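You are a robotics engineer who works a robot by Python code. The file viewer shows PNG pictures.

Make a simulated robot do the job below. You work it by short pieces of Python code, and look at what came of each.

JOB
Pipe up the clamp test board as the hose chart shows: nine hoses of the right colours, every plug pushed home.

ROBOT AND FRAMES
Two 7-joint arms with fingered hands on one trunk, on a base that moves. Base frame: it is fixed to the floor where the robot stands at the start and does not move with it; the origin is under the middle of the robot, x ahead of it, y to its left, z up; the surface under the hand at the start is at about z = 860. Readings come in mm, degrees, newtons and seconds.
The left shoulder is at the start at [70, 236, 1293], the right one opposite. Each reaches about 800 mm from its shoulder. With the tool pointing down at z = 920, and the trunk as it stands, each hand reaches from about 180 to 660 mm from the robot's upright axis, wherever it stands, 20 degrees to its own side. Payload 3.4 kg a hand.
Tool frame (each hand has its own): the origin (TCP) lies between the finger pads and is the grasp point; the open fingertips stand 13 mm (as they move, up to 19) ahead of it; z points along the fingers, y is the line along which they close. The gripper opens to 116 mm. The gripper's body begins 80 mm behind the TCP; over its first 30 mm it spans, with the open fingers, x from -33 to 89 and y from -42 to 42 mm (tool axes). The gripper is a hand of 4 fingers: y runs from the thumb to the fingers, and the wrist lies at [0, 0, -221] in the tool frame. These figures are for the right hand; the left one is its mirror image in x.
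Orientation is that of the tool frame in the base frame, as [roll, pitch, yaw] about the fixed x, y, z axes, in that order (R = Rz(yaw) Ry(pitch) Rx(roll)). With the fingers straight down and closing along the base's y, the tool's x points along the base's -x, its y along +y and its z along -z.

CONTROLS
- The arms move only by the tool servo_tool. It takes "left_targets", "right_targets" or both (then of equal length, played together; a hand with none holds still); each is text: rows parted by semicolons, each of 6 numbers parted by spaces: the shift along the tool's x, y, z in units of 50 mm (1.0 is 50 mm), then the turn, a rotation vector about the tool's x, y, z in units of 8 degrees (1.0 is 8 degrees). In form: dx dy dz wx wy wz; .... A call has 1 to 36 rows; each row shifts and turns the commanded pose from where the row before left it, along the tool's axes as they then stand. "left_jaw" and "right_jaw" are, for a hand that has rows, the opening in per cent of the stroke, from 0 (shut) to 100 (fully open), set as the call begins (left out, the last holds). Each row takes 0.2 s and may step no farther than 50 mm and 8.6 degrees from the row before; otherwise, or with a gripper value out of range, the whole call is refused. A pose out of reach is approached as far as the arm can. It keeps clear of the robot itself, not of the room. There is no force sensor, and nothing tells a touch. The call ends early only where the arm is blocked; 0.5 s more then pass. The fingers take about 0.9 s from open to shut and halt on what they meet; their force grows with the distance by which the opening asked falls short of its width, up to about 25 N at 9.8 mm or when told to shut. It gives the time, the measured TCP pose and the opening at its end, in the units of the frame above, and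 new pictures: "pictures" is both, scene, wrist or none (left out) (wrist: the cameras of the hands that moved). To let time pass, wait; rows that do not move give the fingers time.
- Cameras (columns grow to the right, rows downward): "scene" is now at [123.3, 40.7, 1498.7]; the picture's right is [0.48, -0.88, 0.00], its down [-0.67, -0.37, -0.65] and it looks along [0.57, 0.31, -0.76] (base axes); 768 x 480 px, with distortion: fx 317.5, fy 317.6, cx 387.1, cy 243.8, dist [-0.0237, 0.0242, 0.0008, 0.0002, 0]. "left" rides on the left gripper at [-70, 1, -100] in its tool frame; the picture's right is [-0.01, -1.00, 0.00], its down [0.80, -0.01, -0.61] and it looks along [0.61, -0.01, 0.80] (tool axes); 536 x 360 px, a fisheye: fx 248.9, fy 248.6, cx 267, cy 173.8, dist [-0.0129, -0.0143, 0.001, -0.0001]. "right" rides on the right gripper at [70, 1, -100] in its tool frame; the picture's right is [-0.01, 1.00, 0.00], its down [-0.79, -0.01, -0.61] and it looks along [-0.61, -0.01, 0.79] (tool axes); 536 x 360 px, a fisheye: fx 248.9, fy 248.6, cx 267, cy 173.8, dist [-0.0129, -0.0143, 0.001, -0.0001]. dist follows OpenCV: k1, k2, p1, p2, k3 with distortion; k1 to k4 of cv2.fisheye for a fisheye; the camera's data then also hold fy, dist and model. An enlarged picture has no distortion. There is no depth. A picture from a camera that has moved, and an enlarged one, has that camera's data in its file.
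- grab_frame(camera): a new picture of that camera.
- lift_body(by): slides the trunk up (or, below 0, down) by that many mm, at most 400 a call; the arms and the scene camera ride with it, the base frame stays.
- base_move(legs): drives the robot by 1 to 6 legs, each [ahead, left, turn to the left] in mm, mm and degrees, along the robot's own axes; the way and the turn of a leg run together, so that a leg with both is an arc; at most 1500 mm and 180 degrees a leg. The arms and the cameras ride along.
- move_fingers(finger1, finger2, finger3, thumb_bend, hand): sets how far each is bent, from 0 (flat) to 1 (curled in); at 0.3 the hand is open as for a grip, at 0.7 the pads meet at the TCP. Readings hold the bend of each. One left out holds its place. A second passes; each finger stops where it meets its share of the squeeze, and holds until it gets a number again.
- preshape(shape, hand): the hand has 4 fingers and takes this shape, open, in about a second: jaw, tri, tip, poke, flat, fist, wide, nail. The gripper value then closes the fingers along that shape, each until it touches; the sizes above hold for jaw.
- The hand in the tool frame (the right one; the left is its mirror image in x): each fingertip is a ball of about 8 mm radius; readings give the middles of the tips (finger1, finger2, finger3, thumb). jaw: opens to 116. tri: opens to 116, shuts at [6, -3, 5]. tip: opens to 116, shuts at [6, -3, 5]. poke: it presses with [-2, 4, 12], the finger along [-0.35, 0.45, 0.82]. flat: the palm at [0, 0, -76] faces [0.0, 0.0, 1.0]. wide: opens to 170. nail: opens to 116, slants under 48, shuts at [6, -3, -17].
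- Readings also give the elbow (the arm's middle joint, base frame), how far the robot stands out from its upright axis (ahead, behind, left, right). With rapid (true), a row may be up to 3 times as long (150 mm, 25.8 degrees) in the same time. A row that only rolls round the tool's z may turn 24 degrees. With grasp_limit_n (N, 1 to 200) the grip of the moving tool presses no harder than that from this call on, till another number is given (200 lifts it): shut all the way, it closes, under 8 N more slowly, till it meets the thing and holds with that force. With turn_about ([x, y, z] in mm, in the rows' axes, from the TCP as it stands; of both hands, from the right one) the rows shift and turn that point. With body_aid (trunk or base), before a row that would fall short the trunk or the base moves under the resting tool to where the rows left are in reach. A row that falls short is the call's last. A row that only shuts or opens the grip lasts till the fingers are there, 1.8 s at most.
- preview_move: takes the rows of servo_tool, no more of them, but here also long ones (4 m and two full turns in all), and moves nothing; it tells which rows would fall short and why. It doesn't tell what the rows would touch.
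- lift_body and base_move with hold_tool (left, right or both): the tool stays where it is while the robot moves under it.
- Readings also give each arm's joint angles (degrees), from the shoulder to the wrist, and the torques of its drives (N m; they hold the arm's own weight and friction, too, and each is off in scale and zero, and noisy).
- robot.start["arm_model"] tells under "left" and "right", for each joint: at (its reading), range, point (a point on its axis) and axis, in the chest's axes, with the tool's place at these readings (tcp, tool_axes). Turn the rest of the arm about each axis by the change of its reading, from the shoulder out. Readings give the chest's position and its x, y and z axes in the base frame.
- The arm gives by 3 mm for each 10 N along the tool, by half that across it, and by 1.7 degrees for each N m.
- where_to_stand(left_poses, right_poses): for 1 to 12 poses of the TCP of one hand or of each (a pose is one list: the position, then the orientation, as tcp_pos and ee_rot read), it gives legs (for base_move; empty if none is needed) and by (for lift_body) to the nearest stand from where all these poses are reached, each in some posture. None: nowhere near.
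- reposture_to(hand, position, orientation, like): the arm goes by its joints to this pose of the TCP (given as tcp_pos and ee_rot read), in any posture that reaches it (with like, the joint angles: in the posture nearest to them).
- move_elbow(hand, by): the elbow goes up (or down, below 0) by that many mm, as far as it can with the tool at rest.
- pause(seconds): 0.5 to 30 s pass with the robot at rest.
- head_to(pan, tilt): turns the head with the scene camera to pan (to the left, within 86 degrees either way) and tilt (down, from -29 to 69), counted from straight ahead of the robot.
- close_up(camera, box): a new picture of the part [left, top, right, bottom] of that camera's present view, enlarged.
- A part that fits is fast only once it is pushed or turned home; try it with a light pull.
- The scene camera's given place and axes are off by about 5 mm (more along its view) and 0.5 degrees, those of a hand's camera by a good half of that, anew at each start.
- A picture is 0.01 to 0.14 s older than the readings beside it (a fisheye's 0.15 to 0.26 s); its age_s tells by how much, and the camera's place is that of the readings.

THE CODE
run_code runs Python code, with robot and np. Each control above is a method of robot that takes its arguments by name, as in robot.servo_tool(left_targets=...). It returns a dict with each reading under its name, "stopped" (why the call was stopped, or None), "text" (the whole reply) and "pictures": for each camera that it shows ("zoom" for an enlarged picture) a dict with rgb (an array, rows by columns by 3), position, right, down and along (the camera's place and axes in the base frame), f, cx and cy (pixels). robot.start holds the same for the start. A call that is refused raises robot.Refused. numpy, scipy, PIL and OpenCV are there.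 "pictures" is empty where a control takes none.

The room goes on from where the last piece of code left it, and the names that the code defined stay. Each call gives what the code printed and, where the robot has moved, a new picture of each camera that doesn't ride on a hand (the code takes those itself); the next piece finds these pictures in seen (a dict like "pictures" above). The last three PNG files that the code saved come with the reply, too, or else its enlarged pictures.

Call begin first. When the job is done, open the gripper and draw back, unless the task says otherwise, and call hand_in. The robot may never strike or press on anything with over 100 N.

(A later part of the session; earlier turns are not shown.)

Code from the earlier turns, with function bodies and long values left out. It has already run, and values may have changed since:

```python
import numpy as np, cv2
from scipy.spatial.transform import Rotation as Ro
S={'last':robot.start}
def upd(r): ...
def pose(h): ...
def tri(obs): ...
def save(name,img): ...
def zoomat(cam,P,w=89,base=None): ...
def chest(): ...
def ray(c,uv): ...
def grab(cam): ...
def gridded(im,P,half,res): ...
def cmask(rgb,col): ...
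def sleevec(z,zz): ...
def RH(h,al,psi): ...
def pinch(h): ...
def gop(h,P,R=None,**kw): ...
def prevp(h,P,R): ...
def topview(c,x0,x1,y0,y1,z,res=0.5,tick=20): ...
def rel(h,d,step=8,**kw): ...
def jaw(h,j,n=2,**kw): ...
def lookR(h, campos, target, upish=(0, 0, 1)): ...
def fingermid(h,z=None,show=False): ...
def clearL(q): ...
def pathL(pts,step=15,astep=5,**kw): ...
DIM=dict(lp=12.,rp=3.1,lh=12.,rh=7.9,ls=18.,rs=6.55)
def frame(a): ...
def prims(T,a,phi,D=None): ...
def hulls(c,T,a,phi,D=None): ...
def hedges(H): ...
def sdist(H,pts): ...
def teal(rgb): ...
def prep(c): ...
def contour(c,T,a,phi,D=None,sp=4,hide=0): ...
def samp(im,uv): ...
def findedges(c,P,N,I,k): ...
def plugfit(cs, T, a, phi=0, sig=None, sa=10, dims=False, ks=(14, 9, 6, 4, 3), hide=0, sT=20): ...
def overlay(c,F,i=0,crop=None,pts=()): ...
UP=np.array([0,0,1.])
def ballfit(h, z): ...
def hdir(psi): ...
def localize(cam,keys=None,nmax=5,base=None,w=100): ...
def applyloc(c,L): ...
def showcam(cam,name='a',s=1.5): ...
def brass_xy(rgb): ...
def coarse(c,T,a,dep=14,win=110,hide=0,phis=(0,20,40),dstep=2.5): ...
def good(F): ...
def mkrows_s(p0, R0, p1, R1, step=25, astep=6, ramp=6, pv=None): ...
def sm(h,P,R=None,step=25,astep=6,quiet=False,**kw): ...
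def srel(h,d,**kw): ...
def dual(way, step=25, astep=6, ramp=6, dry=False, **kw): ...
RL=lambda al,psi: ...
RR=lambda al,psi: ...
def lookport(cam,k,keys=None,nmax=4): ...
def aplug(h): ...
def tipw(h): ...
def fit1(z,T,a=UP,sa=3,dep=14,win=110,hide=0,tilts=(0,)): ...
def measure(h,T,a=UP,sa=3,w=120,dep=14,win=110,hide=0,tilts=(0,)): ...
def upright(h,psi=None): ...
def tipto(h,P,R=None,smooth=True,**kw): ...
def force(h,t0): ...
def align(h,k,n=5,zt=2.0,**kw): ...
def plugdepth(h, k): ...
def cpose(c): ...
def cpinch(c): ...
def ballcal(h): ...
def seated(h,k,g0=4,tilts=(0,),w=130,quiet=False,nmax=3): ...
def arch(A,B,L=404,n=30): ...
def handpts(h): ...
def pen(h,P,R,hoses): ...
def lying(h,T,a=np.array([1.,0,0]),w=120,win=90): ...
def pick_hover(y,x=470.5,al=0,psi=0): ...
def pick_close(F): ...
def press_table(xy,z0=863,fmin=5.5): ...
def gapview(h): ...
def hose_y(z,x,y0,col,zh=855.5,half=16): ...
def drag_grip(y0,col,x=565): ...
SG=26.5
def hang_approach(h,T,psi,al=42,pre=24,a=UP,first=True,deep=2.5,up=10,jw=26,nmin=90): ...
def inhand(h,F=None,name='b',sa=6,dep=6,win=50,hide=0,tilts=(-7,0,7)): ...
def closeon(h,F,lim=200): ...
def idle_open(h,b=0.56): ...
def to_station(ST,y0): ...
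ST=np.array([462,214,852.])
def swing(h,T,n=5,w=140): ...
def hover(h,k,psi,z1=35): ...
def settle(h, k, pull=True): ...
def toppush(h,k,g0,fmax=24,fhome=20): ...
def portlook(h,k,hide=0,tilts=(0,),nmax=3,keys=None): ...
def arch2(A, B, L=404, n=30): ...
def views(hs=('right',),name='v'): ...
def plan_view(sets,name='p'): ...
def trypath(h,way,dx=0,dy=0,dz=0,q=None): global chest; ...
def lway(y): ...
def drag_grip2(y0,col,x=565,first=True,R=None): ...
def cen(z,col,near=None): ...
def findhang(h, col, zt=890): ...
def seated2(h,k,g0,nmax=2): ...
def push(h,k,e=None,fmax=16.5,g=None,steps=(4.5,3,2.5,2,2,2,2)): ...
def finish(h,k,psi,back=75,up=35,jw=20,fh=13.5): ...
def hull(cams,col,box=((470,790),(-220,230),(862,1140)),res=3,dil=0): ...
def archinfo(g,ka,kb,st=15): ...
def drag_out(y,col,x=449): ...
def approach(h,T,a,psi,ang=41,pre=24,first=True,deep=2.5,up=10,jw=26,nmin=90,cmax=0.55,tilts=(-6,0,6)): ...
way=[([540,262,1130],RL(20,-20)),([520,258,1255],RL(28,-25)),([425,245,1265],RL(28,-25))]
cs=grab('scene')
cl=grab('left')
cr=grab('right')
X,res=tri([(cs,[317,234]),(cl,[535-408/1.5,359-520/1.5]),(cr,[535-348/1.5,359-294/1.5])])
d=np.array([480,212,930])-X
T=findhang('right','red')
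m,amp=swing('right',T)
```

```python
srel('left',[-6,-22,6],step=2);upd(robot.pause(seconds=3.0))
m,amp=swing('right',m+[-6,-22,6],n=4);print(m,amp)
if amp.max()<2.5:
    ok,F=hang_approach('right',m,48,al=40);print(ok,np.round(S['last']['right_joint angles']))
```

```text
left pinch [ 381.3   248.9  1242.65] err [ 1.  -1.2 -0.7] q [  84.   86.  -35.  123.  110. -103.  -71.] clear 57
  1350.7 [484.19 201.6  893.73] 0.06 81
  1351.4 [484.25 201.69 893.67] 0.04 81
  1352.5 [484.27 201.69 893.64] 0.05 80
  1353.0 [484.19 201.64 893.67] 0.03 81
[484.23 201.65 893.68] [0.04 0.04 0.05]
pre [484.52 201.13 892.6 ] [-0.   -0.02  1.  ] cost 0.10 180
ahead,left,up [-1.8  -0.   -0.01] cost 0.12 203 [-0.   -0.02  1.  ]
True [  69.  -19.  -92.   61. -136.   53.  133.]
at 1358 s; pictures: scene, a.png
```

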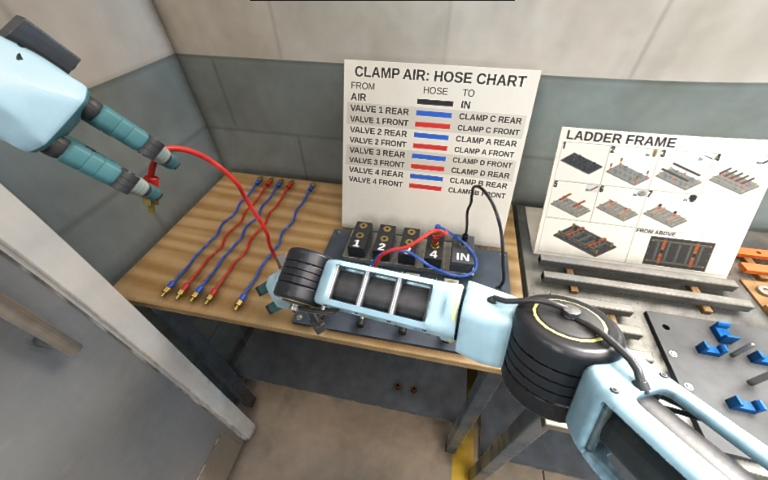

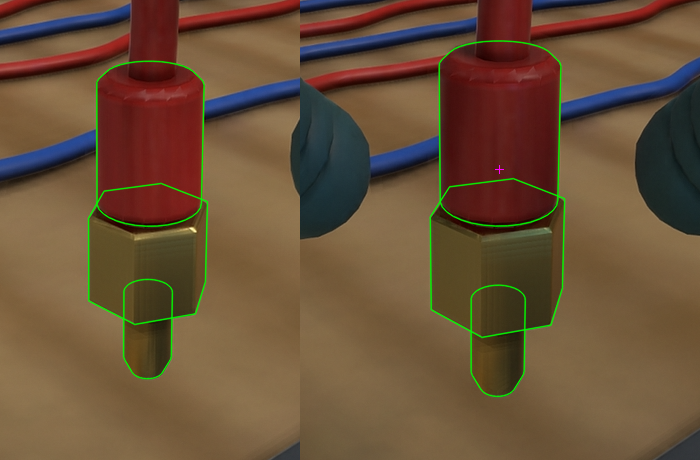

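```python
F=closeon('right',F);idle_open('right');upd(robot.pause(seconds=0.5));z,F=inhand('right')
cp,cR=chest()
WL=[([430,300,1240],RL(35,-45)),([560,230,1150],RL(42,-65)),([600,130,1050],RL(50,-75))]
WR=[([490,180,1080],RR(40,50)),([560,20,1230],RR(50,55)),([590,40,1360],RR(60,50))]
ql=trypath('left',WL);qr=trypath('right',WR)
trypath('left',[([688,75,1000],RL(50,-80)),([683,-7,930],RL(42,-85))],dx=90,q=ql);trypath('right',[([685,70,1390],RR(62,45)),([670,-15,1310],RR(55,35)),([610,-130,1150],RR(45,20)),([589,-110,915],RR(42,15))],dx=90,q=qr)
```

```text
7.9 [[19.3, 11.0, 4.2], [-19.2, 5.3, 4.1], [-19.3, -3.7, 3.7], [17.6, -11.0, 3.0]]
right in hand: angle 39.7 side 2.4 s 24.2 out -3.8 lat -0.3 cost 0.42 170
right in hand: angle 40.4 side -0.1 s 26.1 out -1.9 lat -0.1 cost 0.24 164
   [ 430  300 1240] [  79.   88.  -39.  106.  115.  -95. -108.] 0.0 55 [ 118.  441. 1245.]
   [ 560  230 1150] [  72.   64.  -47.   85.  109.  -86. -133.] 0.0 56 [ 227.  404. 1204.]
   [ 600  130 1050] [  62.   50.  -50.   78.  109.  -73. -147.] 0.0 75 [ 267.  362. 1153.]
   [ 490  180 1080] [  84.  -13.  -77.   73. -123.   69.  126.] 0.0  [ 346. -214. 1207.]
   [ 560   20 1230] [  87.   15.  -58.   88. -108.   73.  105.] 0.0  [ 358. -350. 1231.]
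   [ 590   40 1360] [ 101.    6.  -53.   71. -108.   71.  105.] 0.0  [ 354. -310. 1296.]
   [ 688   75 1000] [  59.   43.  -53.   76.  107.  -70. -150.] 0.0 103 [ 372.  336. 1131.]
   [683  -7 930] [  60.   29.  -63.   70.   97.  -66. -148.] 0.0 168 [ 403.  279. 1116.]
   [ 685   70 1390] [ 107.   -1.  -55.   62. -112.   70.  109.] 0.0  [ 434. -275. 1323.]
   [ 670  -15 1310] [  98.   15.  -58.   88. -116.   79.  125.] 0.0  [ 443. -352. 1281.]
   [ 610 -130 1150] [  82.   39.  -64.  122. -123.   87.  146.] 0.0  [ 406. -456. 1210.]
   [ 589 -110  915] [  59.   36.  -85.  118. -158.   74.  162.] 0.0  [ 383. -441. 1108.]
at 1364 s; pictures: scene, b.png
```

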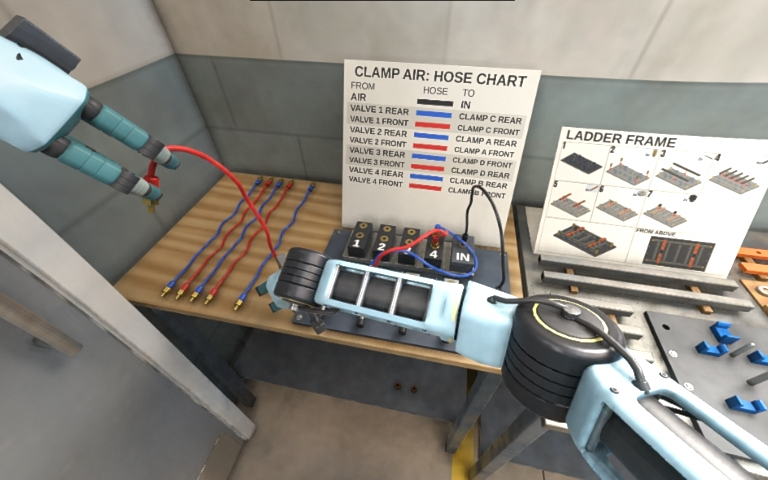

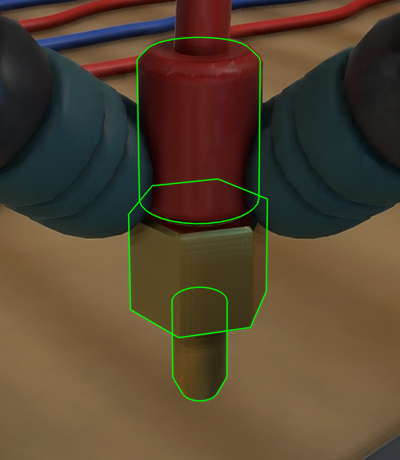

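```python
dual([([420,300,1250],RL(33,-40),[487,185,1010],RR(40,50)),([450,310,1230],RL(36,-50),[495,130,1130],RR(44,53)),(WL[1][0],WL[1][1],WR[1][0],WR[1][1])],step=14)
upd(robot.pause(seconds=0.5));views(('right','left'))
```

```text
max span 342 rows 33
L [ 559.43  230.6  1150.45] [-0.57  0.6   0.45] [  70.   64.  -46.   87.  109.  -86. -132.] clear 58 
R [ 557.84   20.74 1230.54] [-2.16  0.74  0.54] [  89.   17.  -61.   91. -106.   71.  107.]
at 1371 s; pictures: scene, v.png
```

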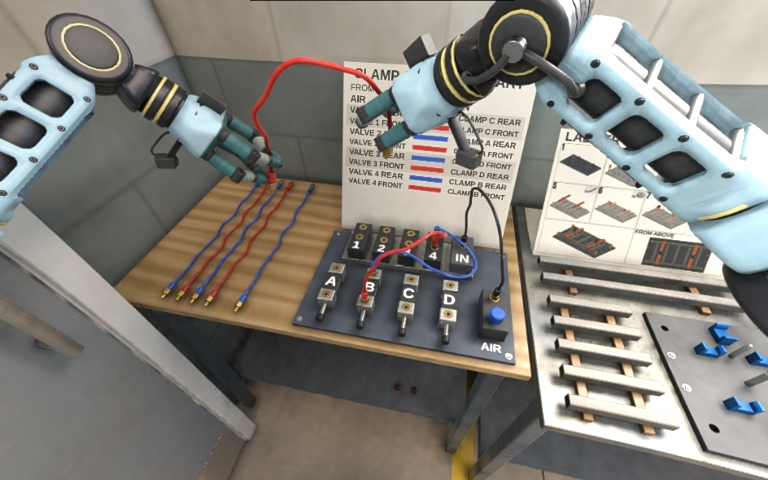

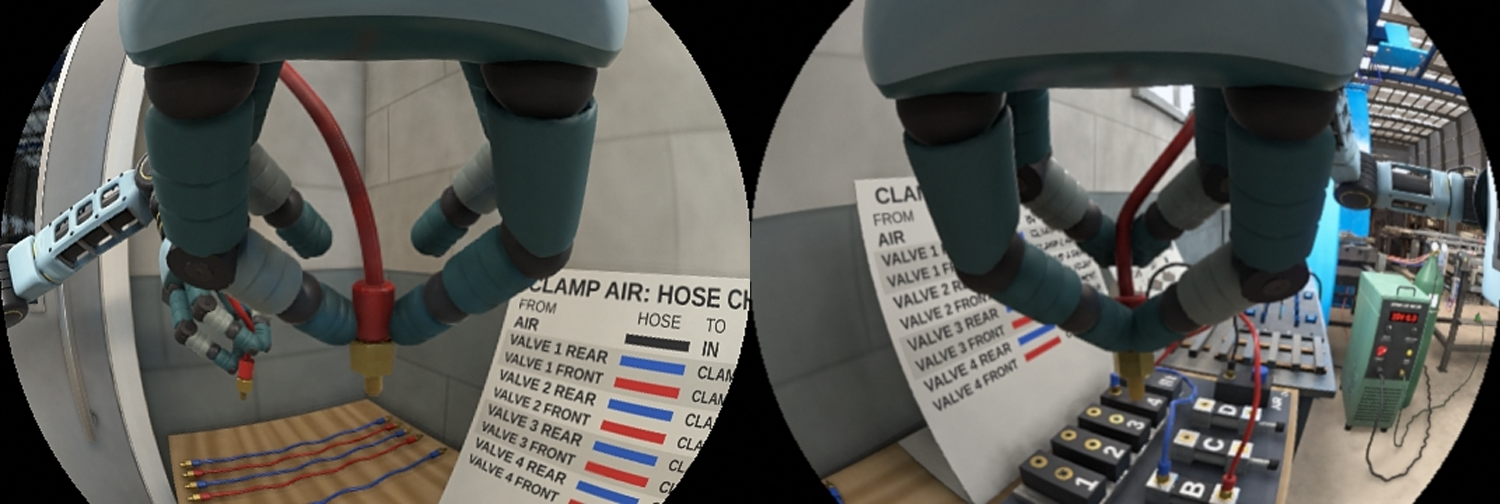

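```python
print(S['last']['left_fingertips'])
dual([([575,200,1090],RL(42,-68),[560,20,1280],RR(45,78)),([590,150,1030],RL(42,-72),[575,30,1345],RR(48,78))],step=10)
upd(robot.pause(seconds=0.5));views(('right','left'))
```

```text
[[-18.5, 6.6, 3.8], [19.4, 4.8, 5.5], [18.6, -3.5, 6.6], [-18.1, -0.4, 4.1]]
max span 337 rows 20
L [ 591.25  150.07 1031.02] [1.25 0.07 1.02] [  60.   53.  -50.   84.  102.  -74. -140.] clear 71 
R [ 576.32   30.25 1344.76] [ 1.32  0.25 -0.24] [107.  -2. -51.  42. -83.  86.  63.]
at 1379 s; pictures: scene, v.png
```

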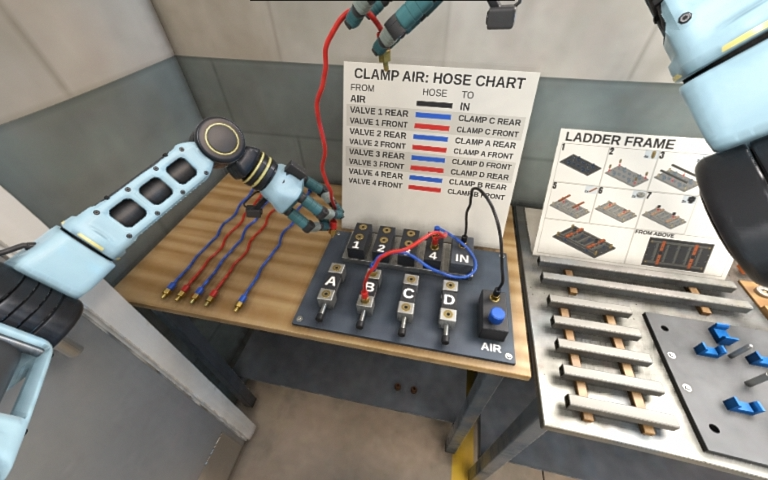

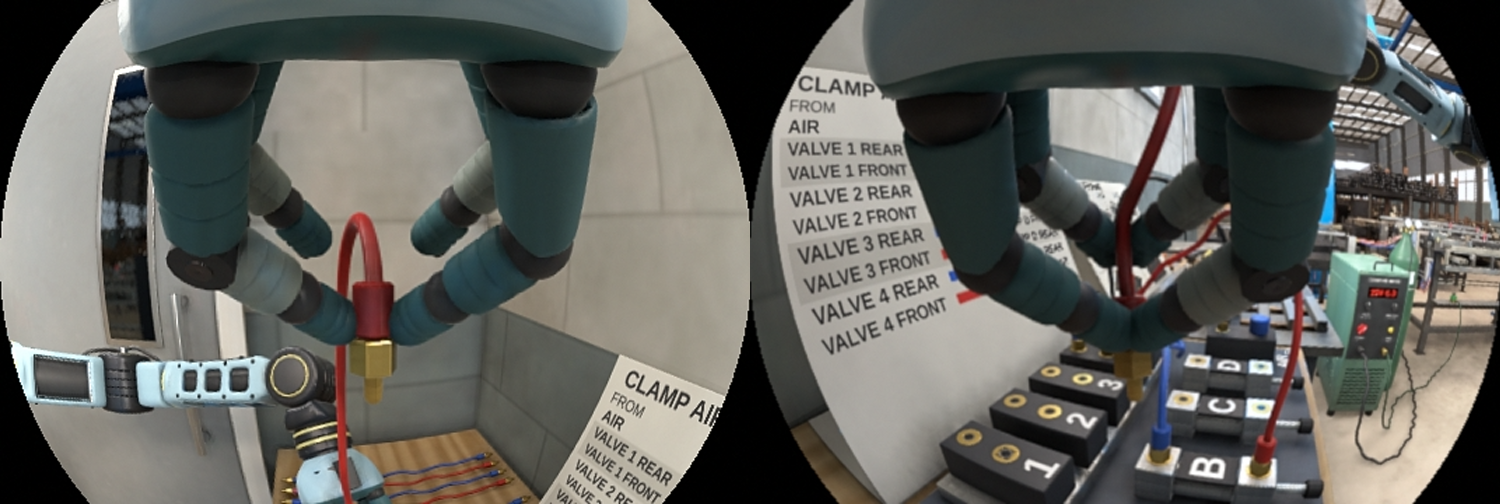

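```python
z,F=inhand('right',tilts=(-7,0,7));print(S['last']['right_fingertips'])
P=pinch('left');zl=zoomat('left',P,w=130)
best=None
for off in (10,18):
    F=fit1(zl,P+off*hdir(-72)-[0,0,30],UP,sa=8,dep=10,win=90,tilts=(-15,0,15));print(F['T']-P,F['a'],'%.2f'%F['cost'],F['ne'])
    if best is None or F['sc']>best['sc']: best=F
save('a',overlay(zl,best))
```

```text
right in hand: angle 57.6 side -0.2 s 26.5 out -3.2 lat -0.1 cost 0.20 163
[[19.3, 11.0, 4.2], [-18.1, 24.4, 5.0], [-18.3, -22.2, 3.0], [19.1, -10.9, 3.7]]
[ -2.17 -10.62 -31.51] [ 0.11 -0.19  0.98] 0.40 109
[ -1.59 -12.24 -32.17] [0.03 0.03 1.  ] 0.43 104
at 1386 s; pictures: b.png, a.png
```

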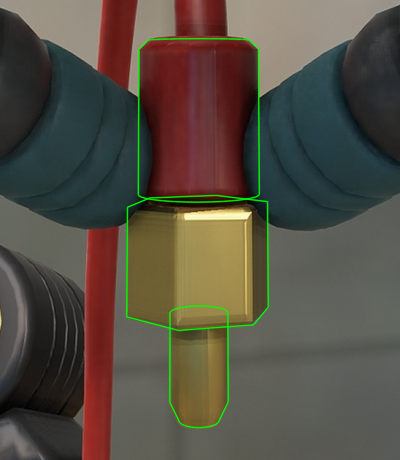

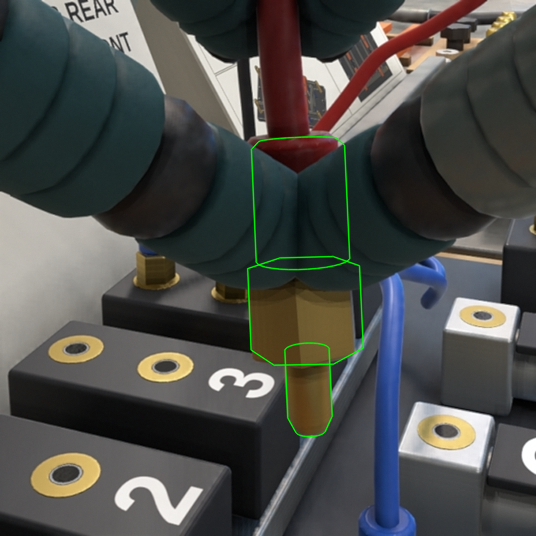

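```python
jaw('left',34,5);upd(robot.pause(seconds=1.0));showcam('left','l')
z,F=inhand('right',tilts=(-7,0,7),name=None)
P=pinch('left');zl=zoomat('left',P,w=170);uv,d=cen(zl,'red');X=zl['position']+ray(zl,uv)[0]*DIM['rs']*zl['f']/d;print(X,d)
F=fit1(zl,X-[0,0,31.5],UP,sa=8,dep=16,win=110,tilts=(-12,0,12));print(F['T'],F['a'],'%.2f'%F['cost'],F['ne']);save('a',overlay(zl,F))
```

```text
right in hand: angle 62.6 side -0.1 s 27.2 out -3.4 lat 0.0 cost 0.30 214
[ 581.7   130.19 1016.88] 31.76476034853718
[593.53 145.44 991.73] [ 0.   -0.03  1.  ] 0.70 106
at 1397 s; pictures: scene, l.png, a.png
```

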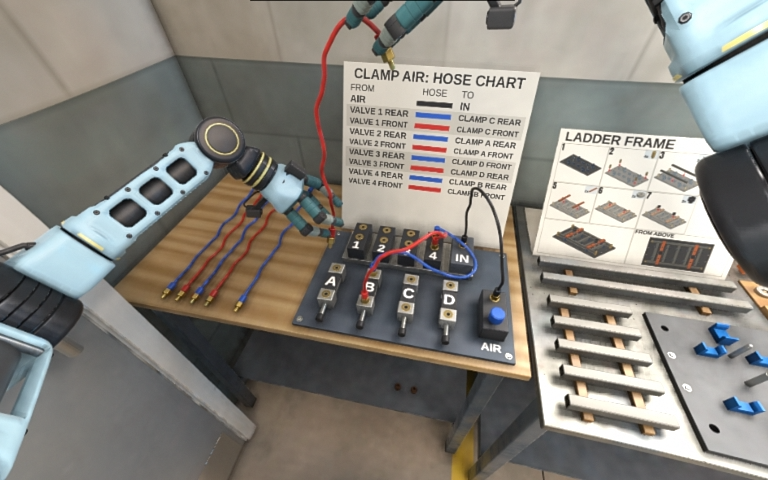

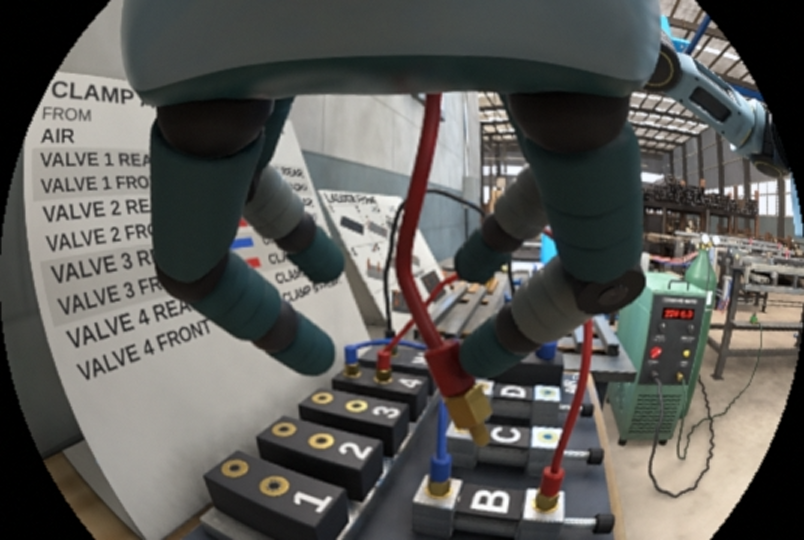

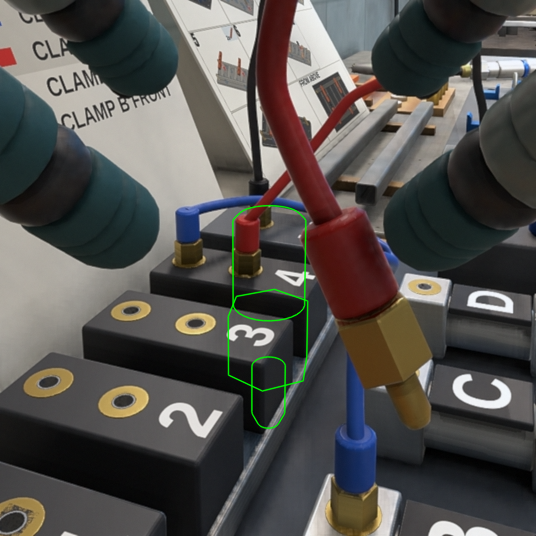

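```python
def Rto(a):
    v=np.cross(UP,a);return Ro.from_rotvec(v/max(np.linalg.norm(v),1e-9)*np.arccos(np.clip(a[2],-1,1))).as_matrix()
def findplug(h,col,P=None,w=170,sides=(-24,-12,0,12,24),fores=(-12,12)):
    z=zoomat(h,pinch(h) if P is None else P,w=w);uv,d=cen(z,col);v=ray(z,uv)[0];X=z['position']+v*DIM['rs']*z['f']/d
    hz=np.r_[v[:2],0]/np.linalg.norm(v[:2]);la=np.cross(UP,hz);c=[]
    for s in sides:
        a=UP+la*np.tan(np.radians(s));a/=np.linalg.norm(a);T1,ph,mx=coarse(z,X-a*31.5,a,16,40,phis=(0,30),dstep=4);c.append((mx,s,T1,a))
    mx,s,T1,a=max(c,key=lambda t:t[0]);F=fit1(z,T1,a,sa=8,dep=6,win=30,tilts=(fores[0],0,fores[1]))
    print('plug',F['T'],F['a'],'%.2f'%F['cost'],F['ne']);return z,F
def approach(h,T,a,psi,ang=41,pre=24,first=True,deep=3.0,up=10,jw=26,nmin=90,cmax=0.55,tilts=(-6,0,6),R=None):
    if R is None: R=Rto(a)@RH(h,ang,psi)
    lat=Rto(a)@hdir(psi+90);ims=[]
    ax=lambda a:(np.cross(lat,a)/np.linalg.norm(np.cross(lat,a)),a)
    d,u=ax(a)
    if first:
        r=sm(h,T+a*SG-pre*d+up*u,R,step=12,quiet=True,**{h+'_jaw':jw});upd(robot.pause(seconds=0.6))
        z,F=measure(h,T,a,w=110,sa=5,dep=10,tilts=tilts);print('pre',F['T'],F['a'],'cost %.2f'%F['cost'],F['ne'])
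        ims=[overlay(z,F,crop=(300,460))]
        if F['cost']>cmax or F['ne']<nmin: save('a',np.hstack(ims));return None,F
        T,a=F['T'],F['a'];d,u=ax(a);rel(h,T+a*SG+deep*d-cpinch(z),step=6)
    res=False
    for it in range(4):
        upd(robot.pause(seconds=0.6))
        z,F=measure(h,T,a,sa=5,dep=6,win=70,tilts=tilts);T,a=F['T'],F['a'];d,u=ax(a);e=T+a*SG-cpinch(z);e3=np.array([e@d,e@lat,e@u])
        print('ahead,left,up',e3,'cost %.2f'%F['cost'],F['ne'],a)
        if F['cost']>cmax or F['ne']<nmin: break
        if abs(e3[0]+deep)<1.3 and abs(e3[1])<1.6 and abs(e3[2])<2.0: res=True;break
        rel(h,(e+deep*d)*0.85)
    ims.append(overlay(z,F,crop=(400,460),pts=[cpinch(z)]));save('a',np.hstack(ims));return res,F
srel('left',-22*hdir(-72)+[-6,0,-6],step=6);upd(robot.pause(seconds=0.5))
z,F=findplug('left','red');save('a',overlay(z,F))
z2,F2=inhand('right',tilts=(-7,0,7),name=None)
```

```text
left pinch [ 578.15  171.37 1024.42] err [-0.3   0.38 -0.6 ] q [  58.   57.  -50.   86.  105.  -73. -143.] clear 65
plug [569.43 140.76 986.79] [ 0.43 -0.06  0.9 ] 0.22 108
right in hand: angle 60.9 side 0.3 s 26.4 out -7.1 lat 0.2 cost 0.53 175
at 1409 s; pictures: scene, a.png
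```

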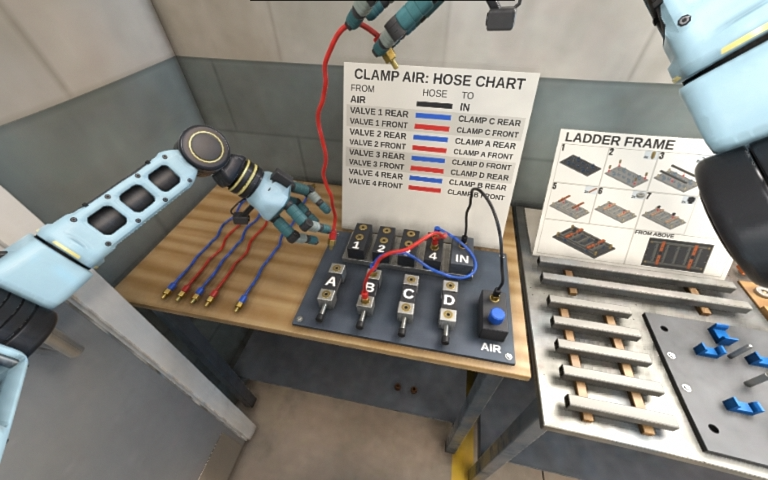

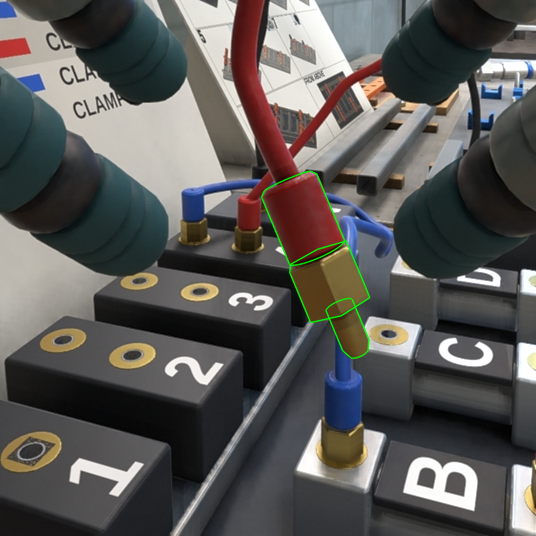

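```python
ok,F=approach('left',F['T'],F['a'],-72,ang=41,jw=30);print(ok,np.round(S['last']['left_joint angles']))
if ok:
    F=closeon('left',F);idle_open('left');upd(robot.pause(seconds=0.5));z,F=inhand('left')
showcam('right','r')
```

```text
pre [569.06 136.19 978.95] [ 0.44 -0.1   0.89] cost 0.12 166
ahead,left,up [-0.93  0.56 -2.43] cost 0.07 197 [ 0.44 -0.11  0.89]
ahead,left,up [ 0.86  1.7  -3.73] cost 0.14 188 [ 0.44 -0.11  0.89]
ahead,left,up [-0.42 -0.37 -1.92] cost 0.11 195 [ 0.44 -0.12  0.89]
ahead,left,up [-0.57 -0.43 -1.6 ] cost 0.12 196 [ 0.44 -0.12  0.89]
False [  70.   33.  -58.   54.  101.  -95. -135.]
at 1447 s; pictures: scene, a.png, r.png
```

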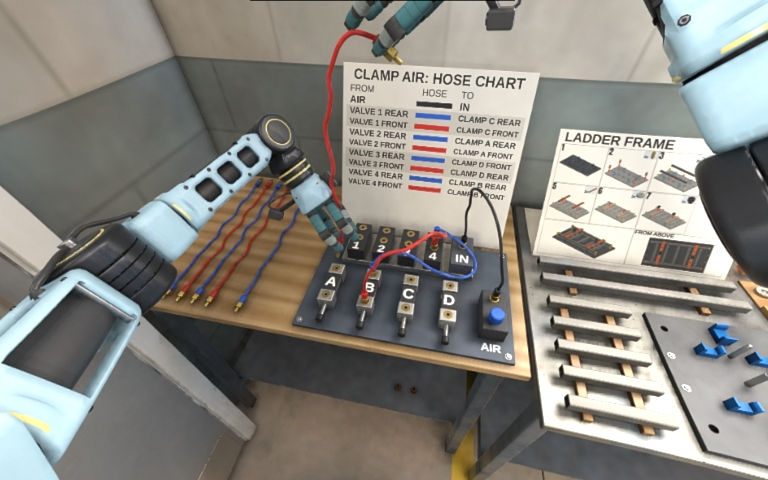

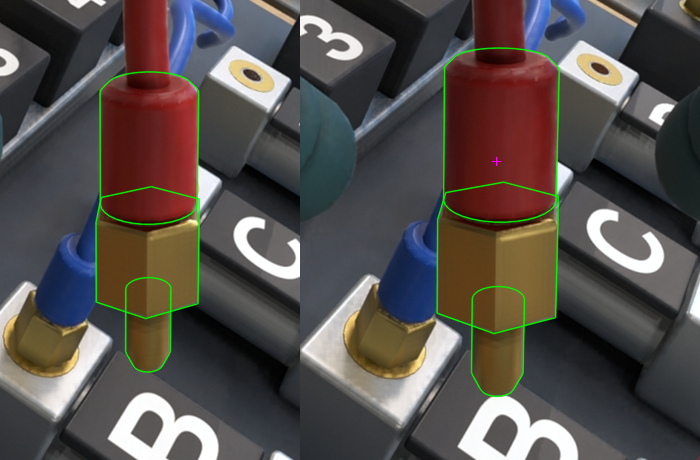

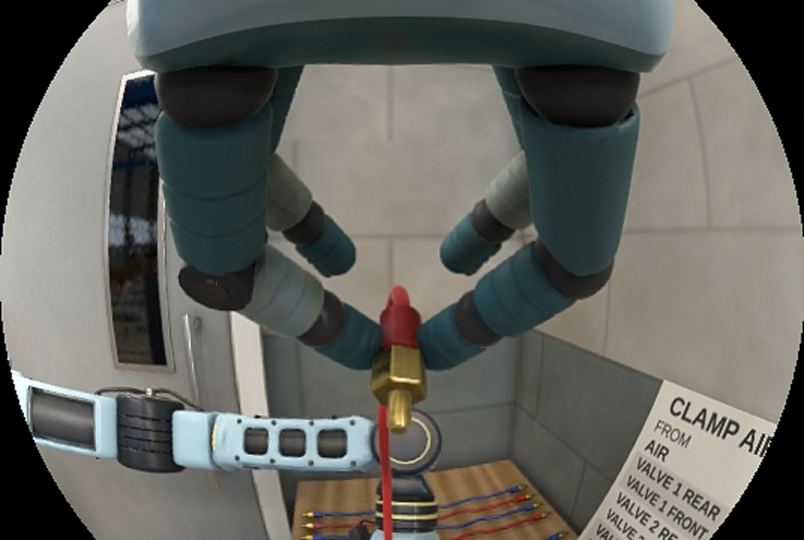

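```python
z,F=measure('left',F['T'],F['a'],sa=5,dep=6,win=70);T,a=F['T'],F['a'];lat=Rto(a)@hdir(18);d=np.cross(lat,a);d/=np.linalg.norm(d)
e=T+a*SG-cpinch(z);print(e@d,e@lat,e@a,F['cost'])
rel('left',e+3.8*d-0.6*a,step=6,left_jaw=18);jaw('left',0,1,grasp_limit_n=200);idle_open('left');upd(robot.pause(seconds=0.5))
z,F=inhand('left',F,dep=8,win=80);print(S['last']['left_fingertips'])
```

```text
-0.6539061870400243 0.01723627704110066 -2.109619949375043 0.12161846987113704
left in hand: angle 42.8 side 1.0 s 25.2 out 9.9 lat -0.2 cost 0.17 108
[[-19.0, 4.0, 0.8], [19.3, 28.0, 3.9], [19.1, -28.7, 5.3], [-19.2, -5.9, 1.5]]
at 1453 s; pictures: scene, b.png
```

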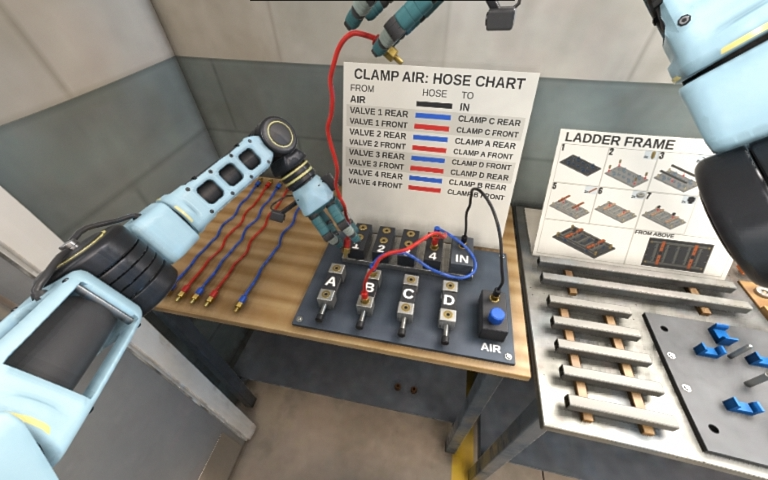

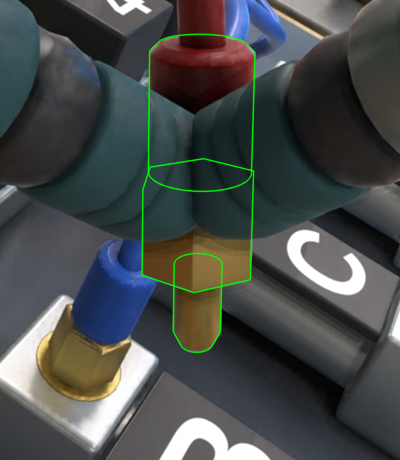

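```python
jaw('left',32,4)
sm('left',pinch('left')+[2,32,4],Rto(np.array([0.3,0,0.954]))@RL(47,-90),step=8)
cp,cR=chest();trypath('right',[([590,40,1350],RR(50,95)),([600,50,1350],RR(55,92))])
upd(robot.pause(seconds=0.5));views(('right','left'))
z,F=findplug('left','red',P=[582,130,1000]);save('a',overlay(z,F))
```

```text
left pinch [583.41 154.46 991.04] err [ 1.49 -0.83 -0.49] q [  68.   31.  -52.   39.  107. -101. -165.] clear 140
   [ 590   40 1350] [114. -13. -48.  11. -76.  90.  35.] 18.8  [ 321. -223. 1359.]
   [ 600   50 1350] [112. -13. -48.  11. -74.  86.  35.] 15.2  [ 324. -223. 1353.]
plug [572.77 112.37 961.32] [ 0.43 -0.06  0.9 ] 0.21 105
at 1458 s; pictures: scene, v.png, a.png
```

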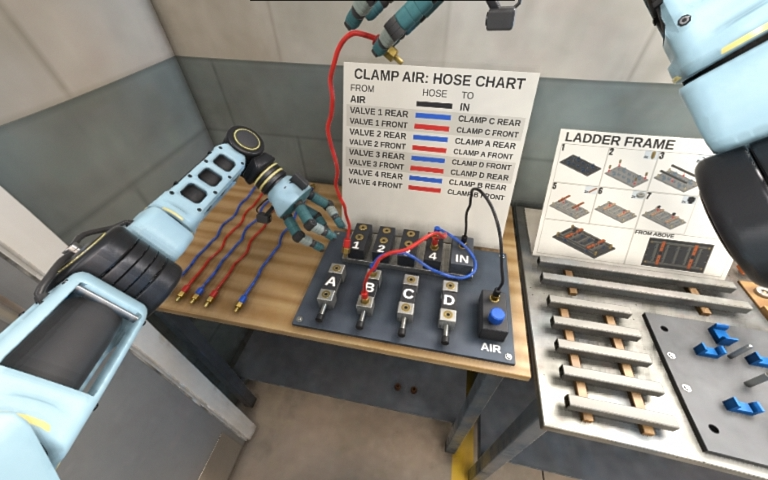

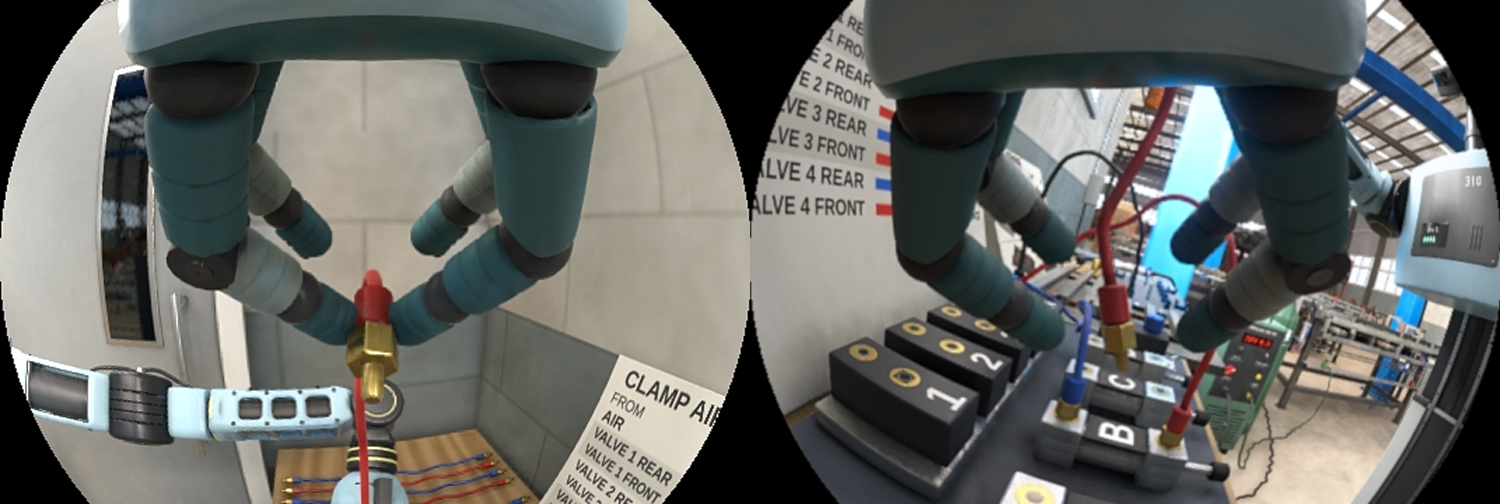

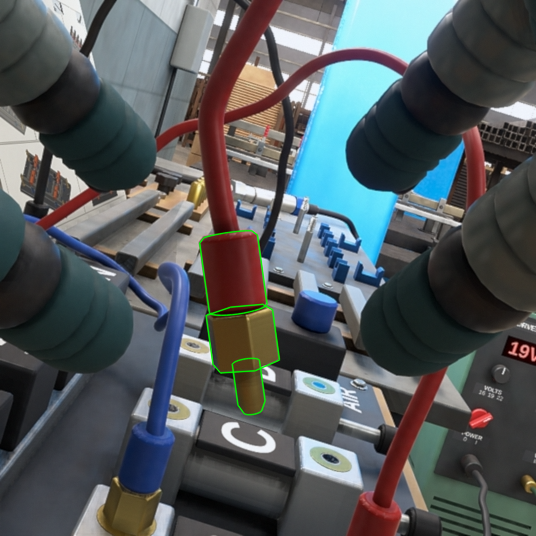

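```python
def quickgrab(h,F,deep=3.5,n=3,tol=1.5):
    T,a=F['T'],F['a'];R=pose(h)[1];y=R[:,1]
    def axes(a):
        d=np.cross(y,a);d/=np.linalg.norm(d);d*=np.sign(d@R[:,2]);return d,np.cross(a,d)
    d,lat=axes(a);rel(h,T+a*SG-6*d-pinch(h),step=6,**{h+'_jaw':24})
    for it in range(n+1):
        upd(robot.pause(seconds=0.5));z,F=measure(h,T,a,sa=4,dep=6,win=70);T,a=F['T'],F['a'];d,lat=axes(a);e=T+a*SG-cpinch(z)
        print('ahead,left,up',np.array([e@d,e@lat,e@a]),'cost %.2f'%F['cost'],F['ne'])
        if F['cost']>0.55: break
        if -deep-2<e@d<-deep+1.3 and abs(e@lat)<2 and abs(e@a)<2.2:
            jaw(h,17,2);jaw(h,0,1,grasp_limit_n=200);idle_open(h);upd(robot.pause(seconds=0.5));z,F=inhand(h,F,dep=8,win=80);print(S['last'][h+'_fingertips']);return True,F
        if it<n: rel(h,e+deep*d,step=6)
    save('a',overlay(z,F,pts=[cpinch(z)]));return False,F
ok,F=quickgrab('left',F);print(ok,np.round(S['last']['left_joint angles']))
```

```text
ahead,left,up [4.65 1.24 1.15] cost 0.32 201
ahead,left,up [-3.99  0.39  0.5 ] cost 0.38 213
left in hand: angle 57.9 side -8.6 s 29.9 out -15.2 lat 2.0 cost 0.49 238
[[-19.6, 5.5, 4.6], [19.1, 28.3, 4.9], [18.2, -28.2, 5.0], [-18.3, -4.1, 3.7]]
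True [  66.   30.  -53.   45.  108.  -96. -160.]
at 1467 s; pictures: scene, b.png
```

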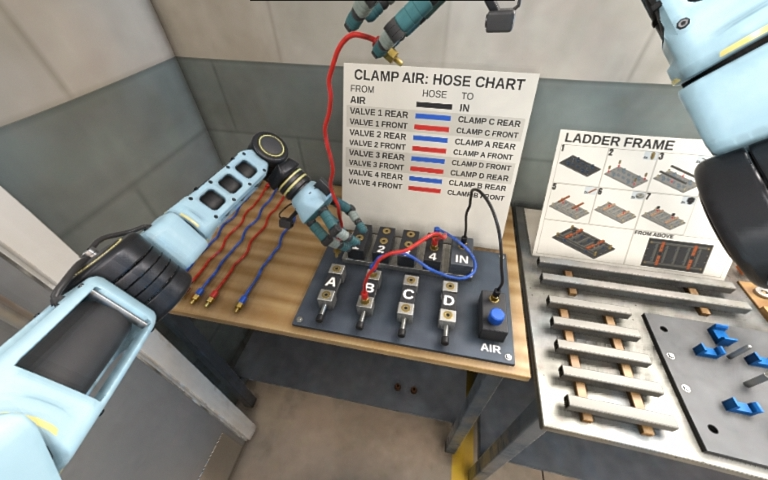

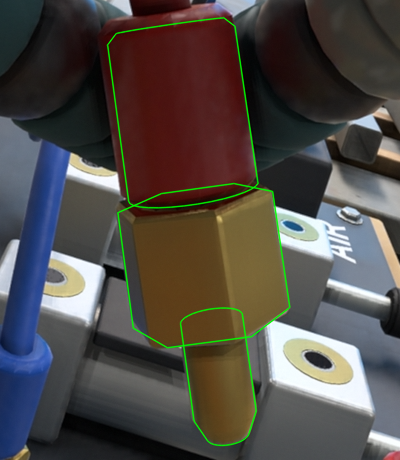

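```python
jaw('left',28,4);srel('left',[0,20,0],step=6);upd(robot.pause(seconds=0.7))
z,F=findplug('left','red',P=[584,115,985]);save('a',overlay(z,F))
cp,cR=chest()
for psi in (-70,-80,-90): trypath('left',[(F['T']+F['a']*SG,Rto(F['a'])@RL(43,psi))])
showcam('right','r')
```

```text
left pinch [584.09 128.35 985.94] err [ 1.38 -0.91 -0.2 ] q [  67.   30.  -53.   42.  108.  -98. -163.] clear 148
plug [570.18 130.91 965.4 ] [ 0.44 -0.11  0.89] 0.31 143
   [582. 128. 989.] [  69.   34.  -58.   56.   99.  -93. -133.] 0.0 134 [ 321.  296. 1166.]
   [582. 128. 989.] [  72.   27.  -59.   41.  101. -100. -147.] 0.0 163 [ 337.  268. 1174.]
   [582. 128. 989.] [  80.   14.  -61.   12.  100. -108. -168.] 2.2 228 [ 359.  205. 1203.]
at 1471 s; pictures: scene, a.png, r.png
```

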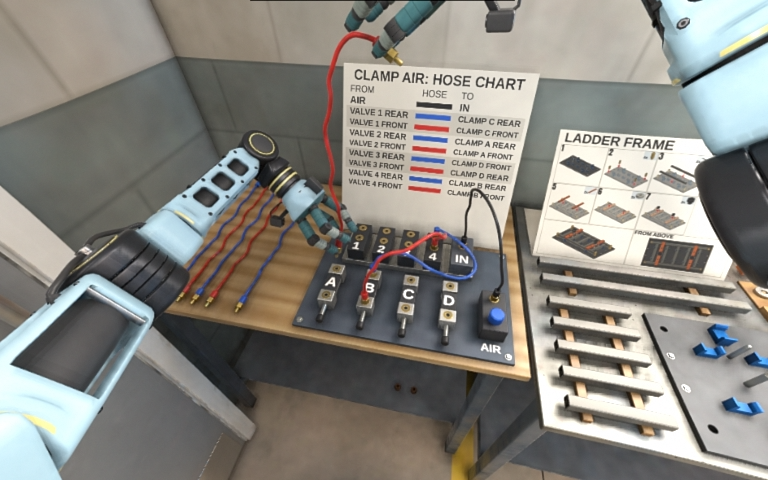

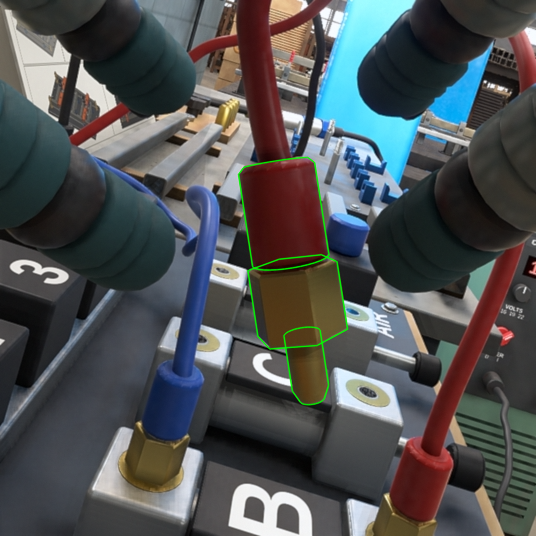

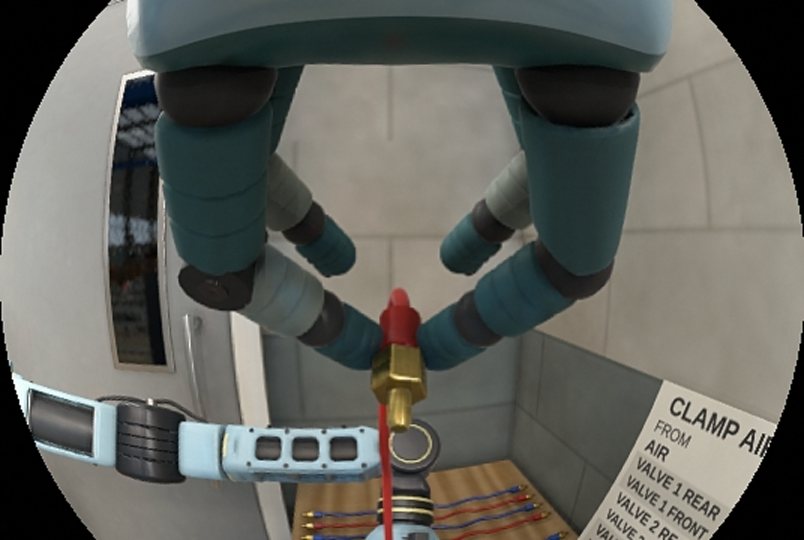

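```python
T,a=F['T'],F['a'];srel('left',[0,16,3],step=5)
R=Rto(a)@RL(45,-81)
sm('left',T+a*SG+[0,22,0],R,step=8,left_jaw=24);idle_open('left',0.42)
z,F=measure('left',T,a,sa=5,dep=10,tilts=(-6,0,6));print(F['T'],F['a'],F['cost'])
def center(h,F,deep=2.2,n=5,tol=0.8):
    T,a=F['T'],F['a'];R=pose(h)[1];y=R[:,1]
    def axes(a):
        d=np.cross(y,a);d/=np.linalg.norm(d);d*=np.sign(d@R[:,2]);return d,np.cross(a,d)
    ok=False
    for it in range(n+1):
        z,F=measure(h,T,a,sa=4,dep=6,win=70);T,a=F['T'],F['a'];d,lat=axes(a);e=T+a*SG-cpinch(z)
        print('ahead,left,up',np.array([e@d,e@lat,e@a]),'side %.1f'%np.degrees(a@y),T,'cost %.2f'%F['cost'],F['ne'])
        if F['cost']>0.55: break
        if abs(e@d+deep)<tol and abs(e@lat)<1.6 and abs(e@a)<2.0: ok=True;break
        if it<n: rel(h,(e+deep*d)*(0.9 if np.linalg.norm(e)<8 else 1),step=5);upd(robot.pause(seconds=0.5))
    save('a',overlay(z,F,pts=[cpinch(z)]));return ok,F
ok,F=center('left',F);print(ok,np.round(S['last']['left_joint angles']));showcam('left','l')
```

```text
left pinch [582.69 145.05 987.94] err [-1.52  0.69 -1.  ] q [  68.   31.  -52.   40.  108. -100. -165.] clear 144
left pinch [582.7  147.23 989.92] err [ 0.83 -2.64  0.93] q [  72.   28.  -57.   39.  101. -102. -150.] clear 158
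[570.2  132.06 964.88] [ 0.44 -0.13  0.89] 0.3034719872517229
ahead,left,up [18.41 -3.41  1.32] side 0.8 [570.23 132.14 964.92] cost 0.27 179
ahead,left,up [-2.   -0.42 -0.1 ] side 0.4 [571.13 130.61 965.36] cost 0.33 201
True [  71.   27.  -57.   42.  101. -100. -148.]
at 1479 s; pictures: scene, a.png, l.png
```

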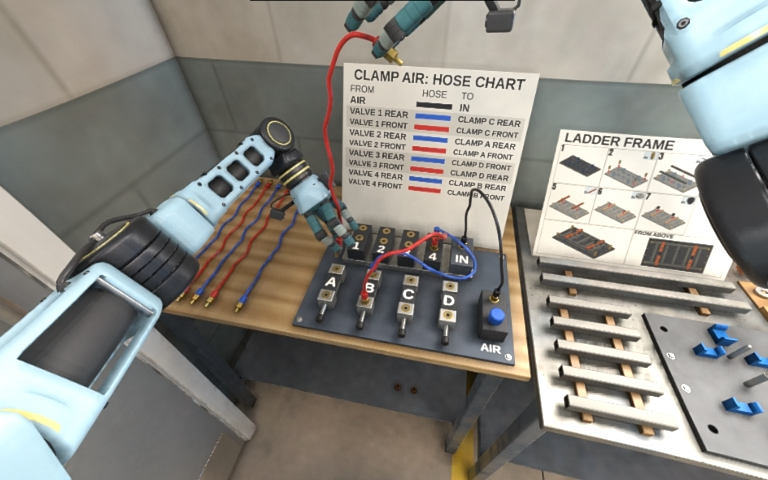

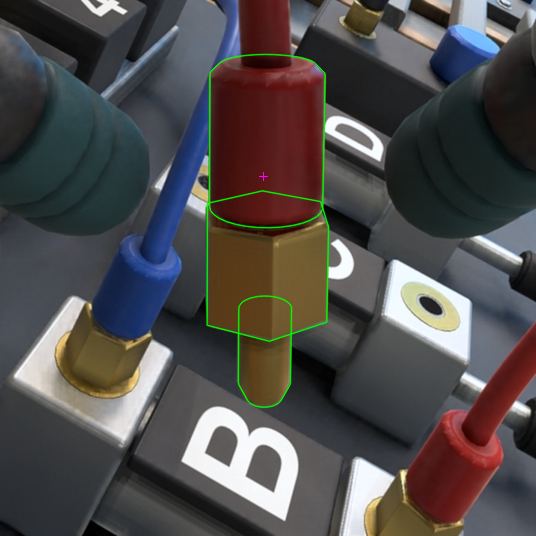

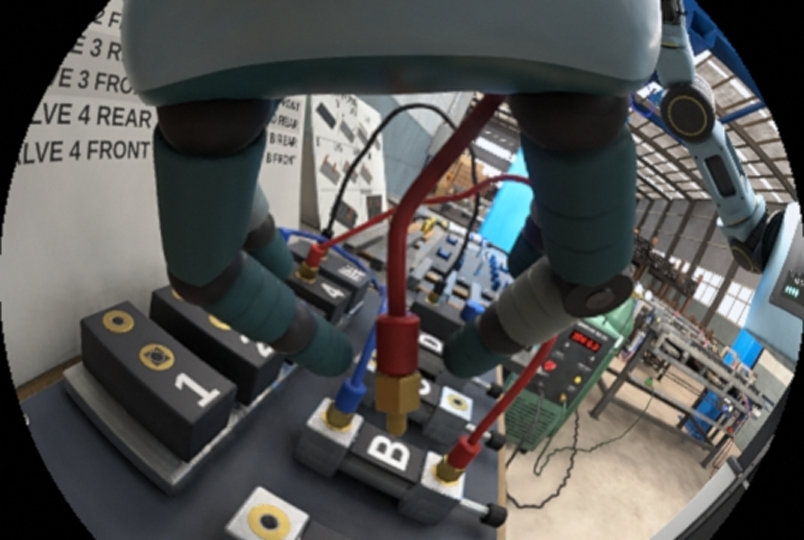

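```python
F=closeon('left',F);idle_open('left');upd(robot.pause(seconds=0.5));z,F=inhand('left');print(S['last']['left_fingertips'])
```

```text
5.7 [[-19.1, 13.6, 4.4], [18.6, 4.9, 3.3], [19.3, -4.0, 3.9], [-18.9, -9.0, 3.5]]
left in hand: angle 45.3 side 1.3 s 26.0 out 0.1 lat 2.1 cost 0.29 158
left in hand: angle 45.3 side 0.1 s 26.2 out 0.1 lat 1.7 cost 0.27 153
[[-19.2, 12.2, 3.0], [18.4, 28.5, 3.8], [19.1, -26.0, 5.1], [-19.2, -10.1, 4.0]]
at 1485 s; pictures: scene, b.png
```

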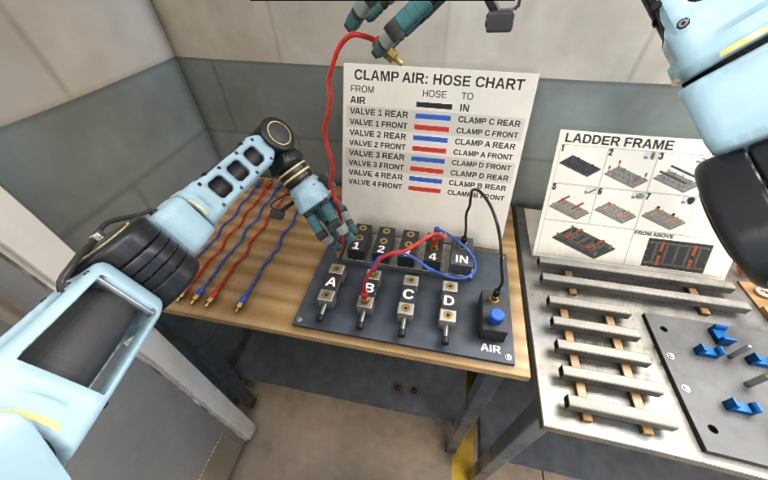

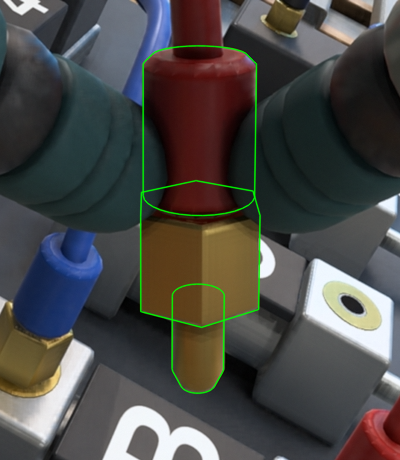

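```python
jaw('left',22,4);upd(robot.pause(seconds=0.5))
ok,F=center('left',F,deep=3.1,tol=0.5);print(ok)
if ok:
    F=closeon('left',F);idle_open('left');upd(robot.pause(seconds=0.5));z,F=inhand('left');print(S['last']['left_fingertips'])
```

```text
ahead,left,up [-0.71 -0.   -0.16] side 0.4 [571.61 129.53 964.89] cost 0.28 201
ahead,left,up [-1.87 -0.26  0.59] side 0.5 [570.43 128.31 964.96] cost 0.33 203
ahead,left,up [-3.26 -0.32 -0.85] side 0.3 [570.11 130.04 965.21] cost 0.31 202
True
3.0 [[-19.1, 13.2, 4.5], [18.6, 4.0, 6.2], [19.6, -6.0, 6.0], [-19.0, -10.0, 3.3]]
left in hand: angle 47.7 side -0.2 s 28.2 out -1.0 lat 2.0 cost 0.41 193
left in hand: angle 45.6 side -0.6 s 26.7 out -4.4 lat 1.5 cost 0.27 199
[[-18.3, 13.1, 4.9], [18.4, 17.8, 5.3], [19.6, -20.5, 4.2], [-17.7, -11.1, 4.4]]
at 1494 s; pictures: scene, a.png, b.png
```

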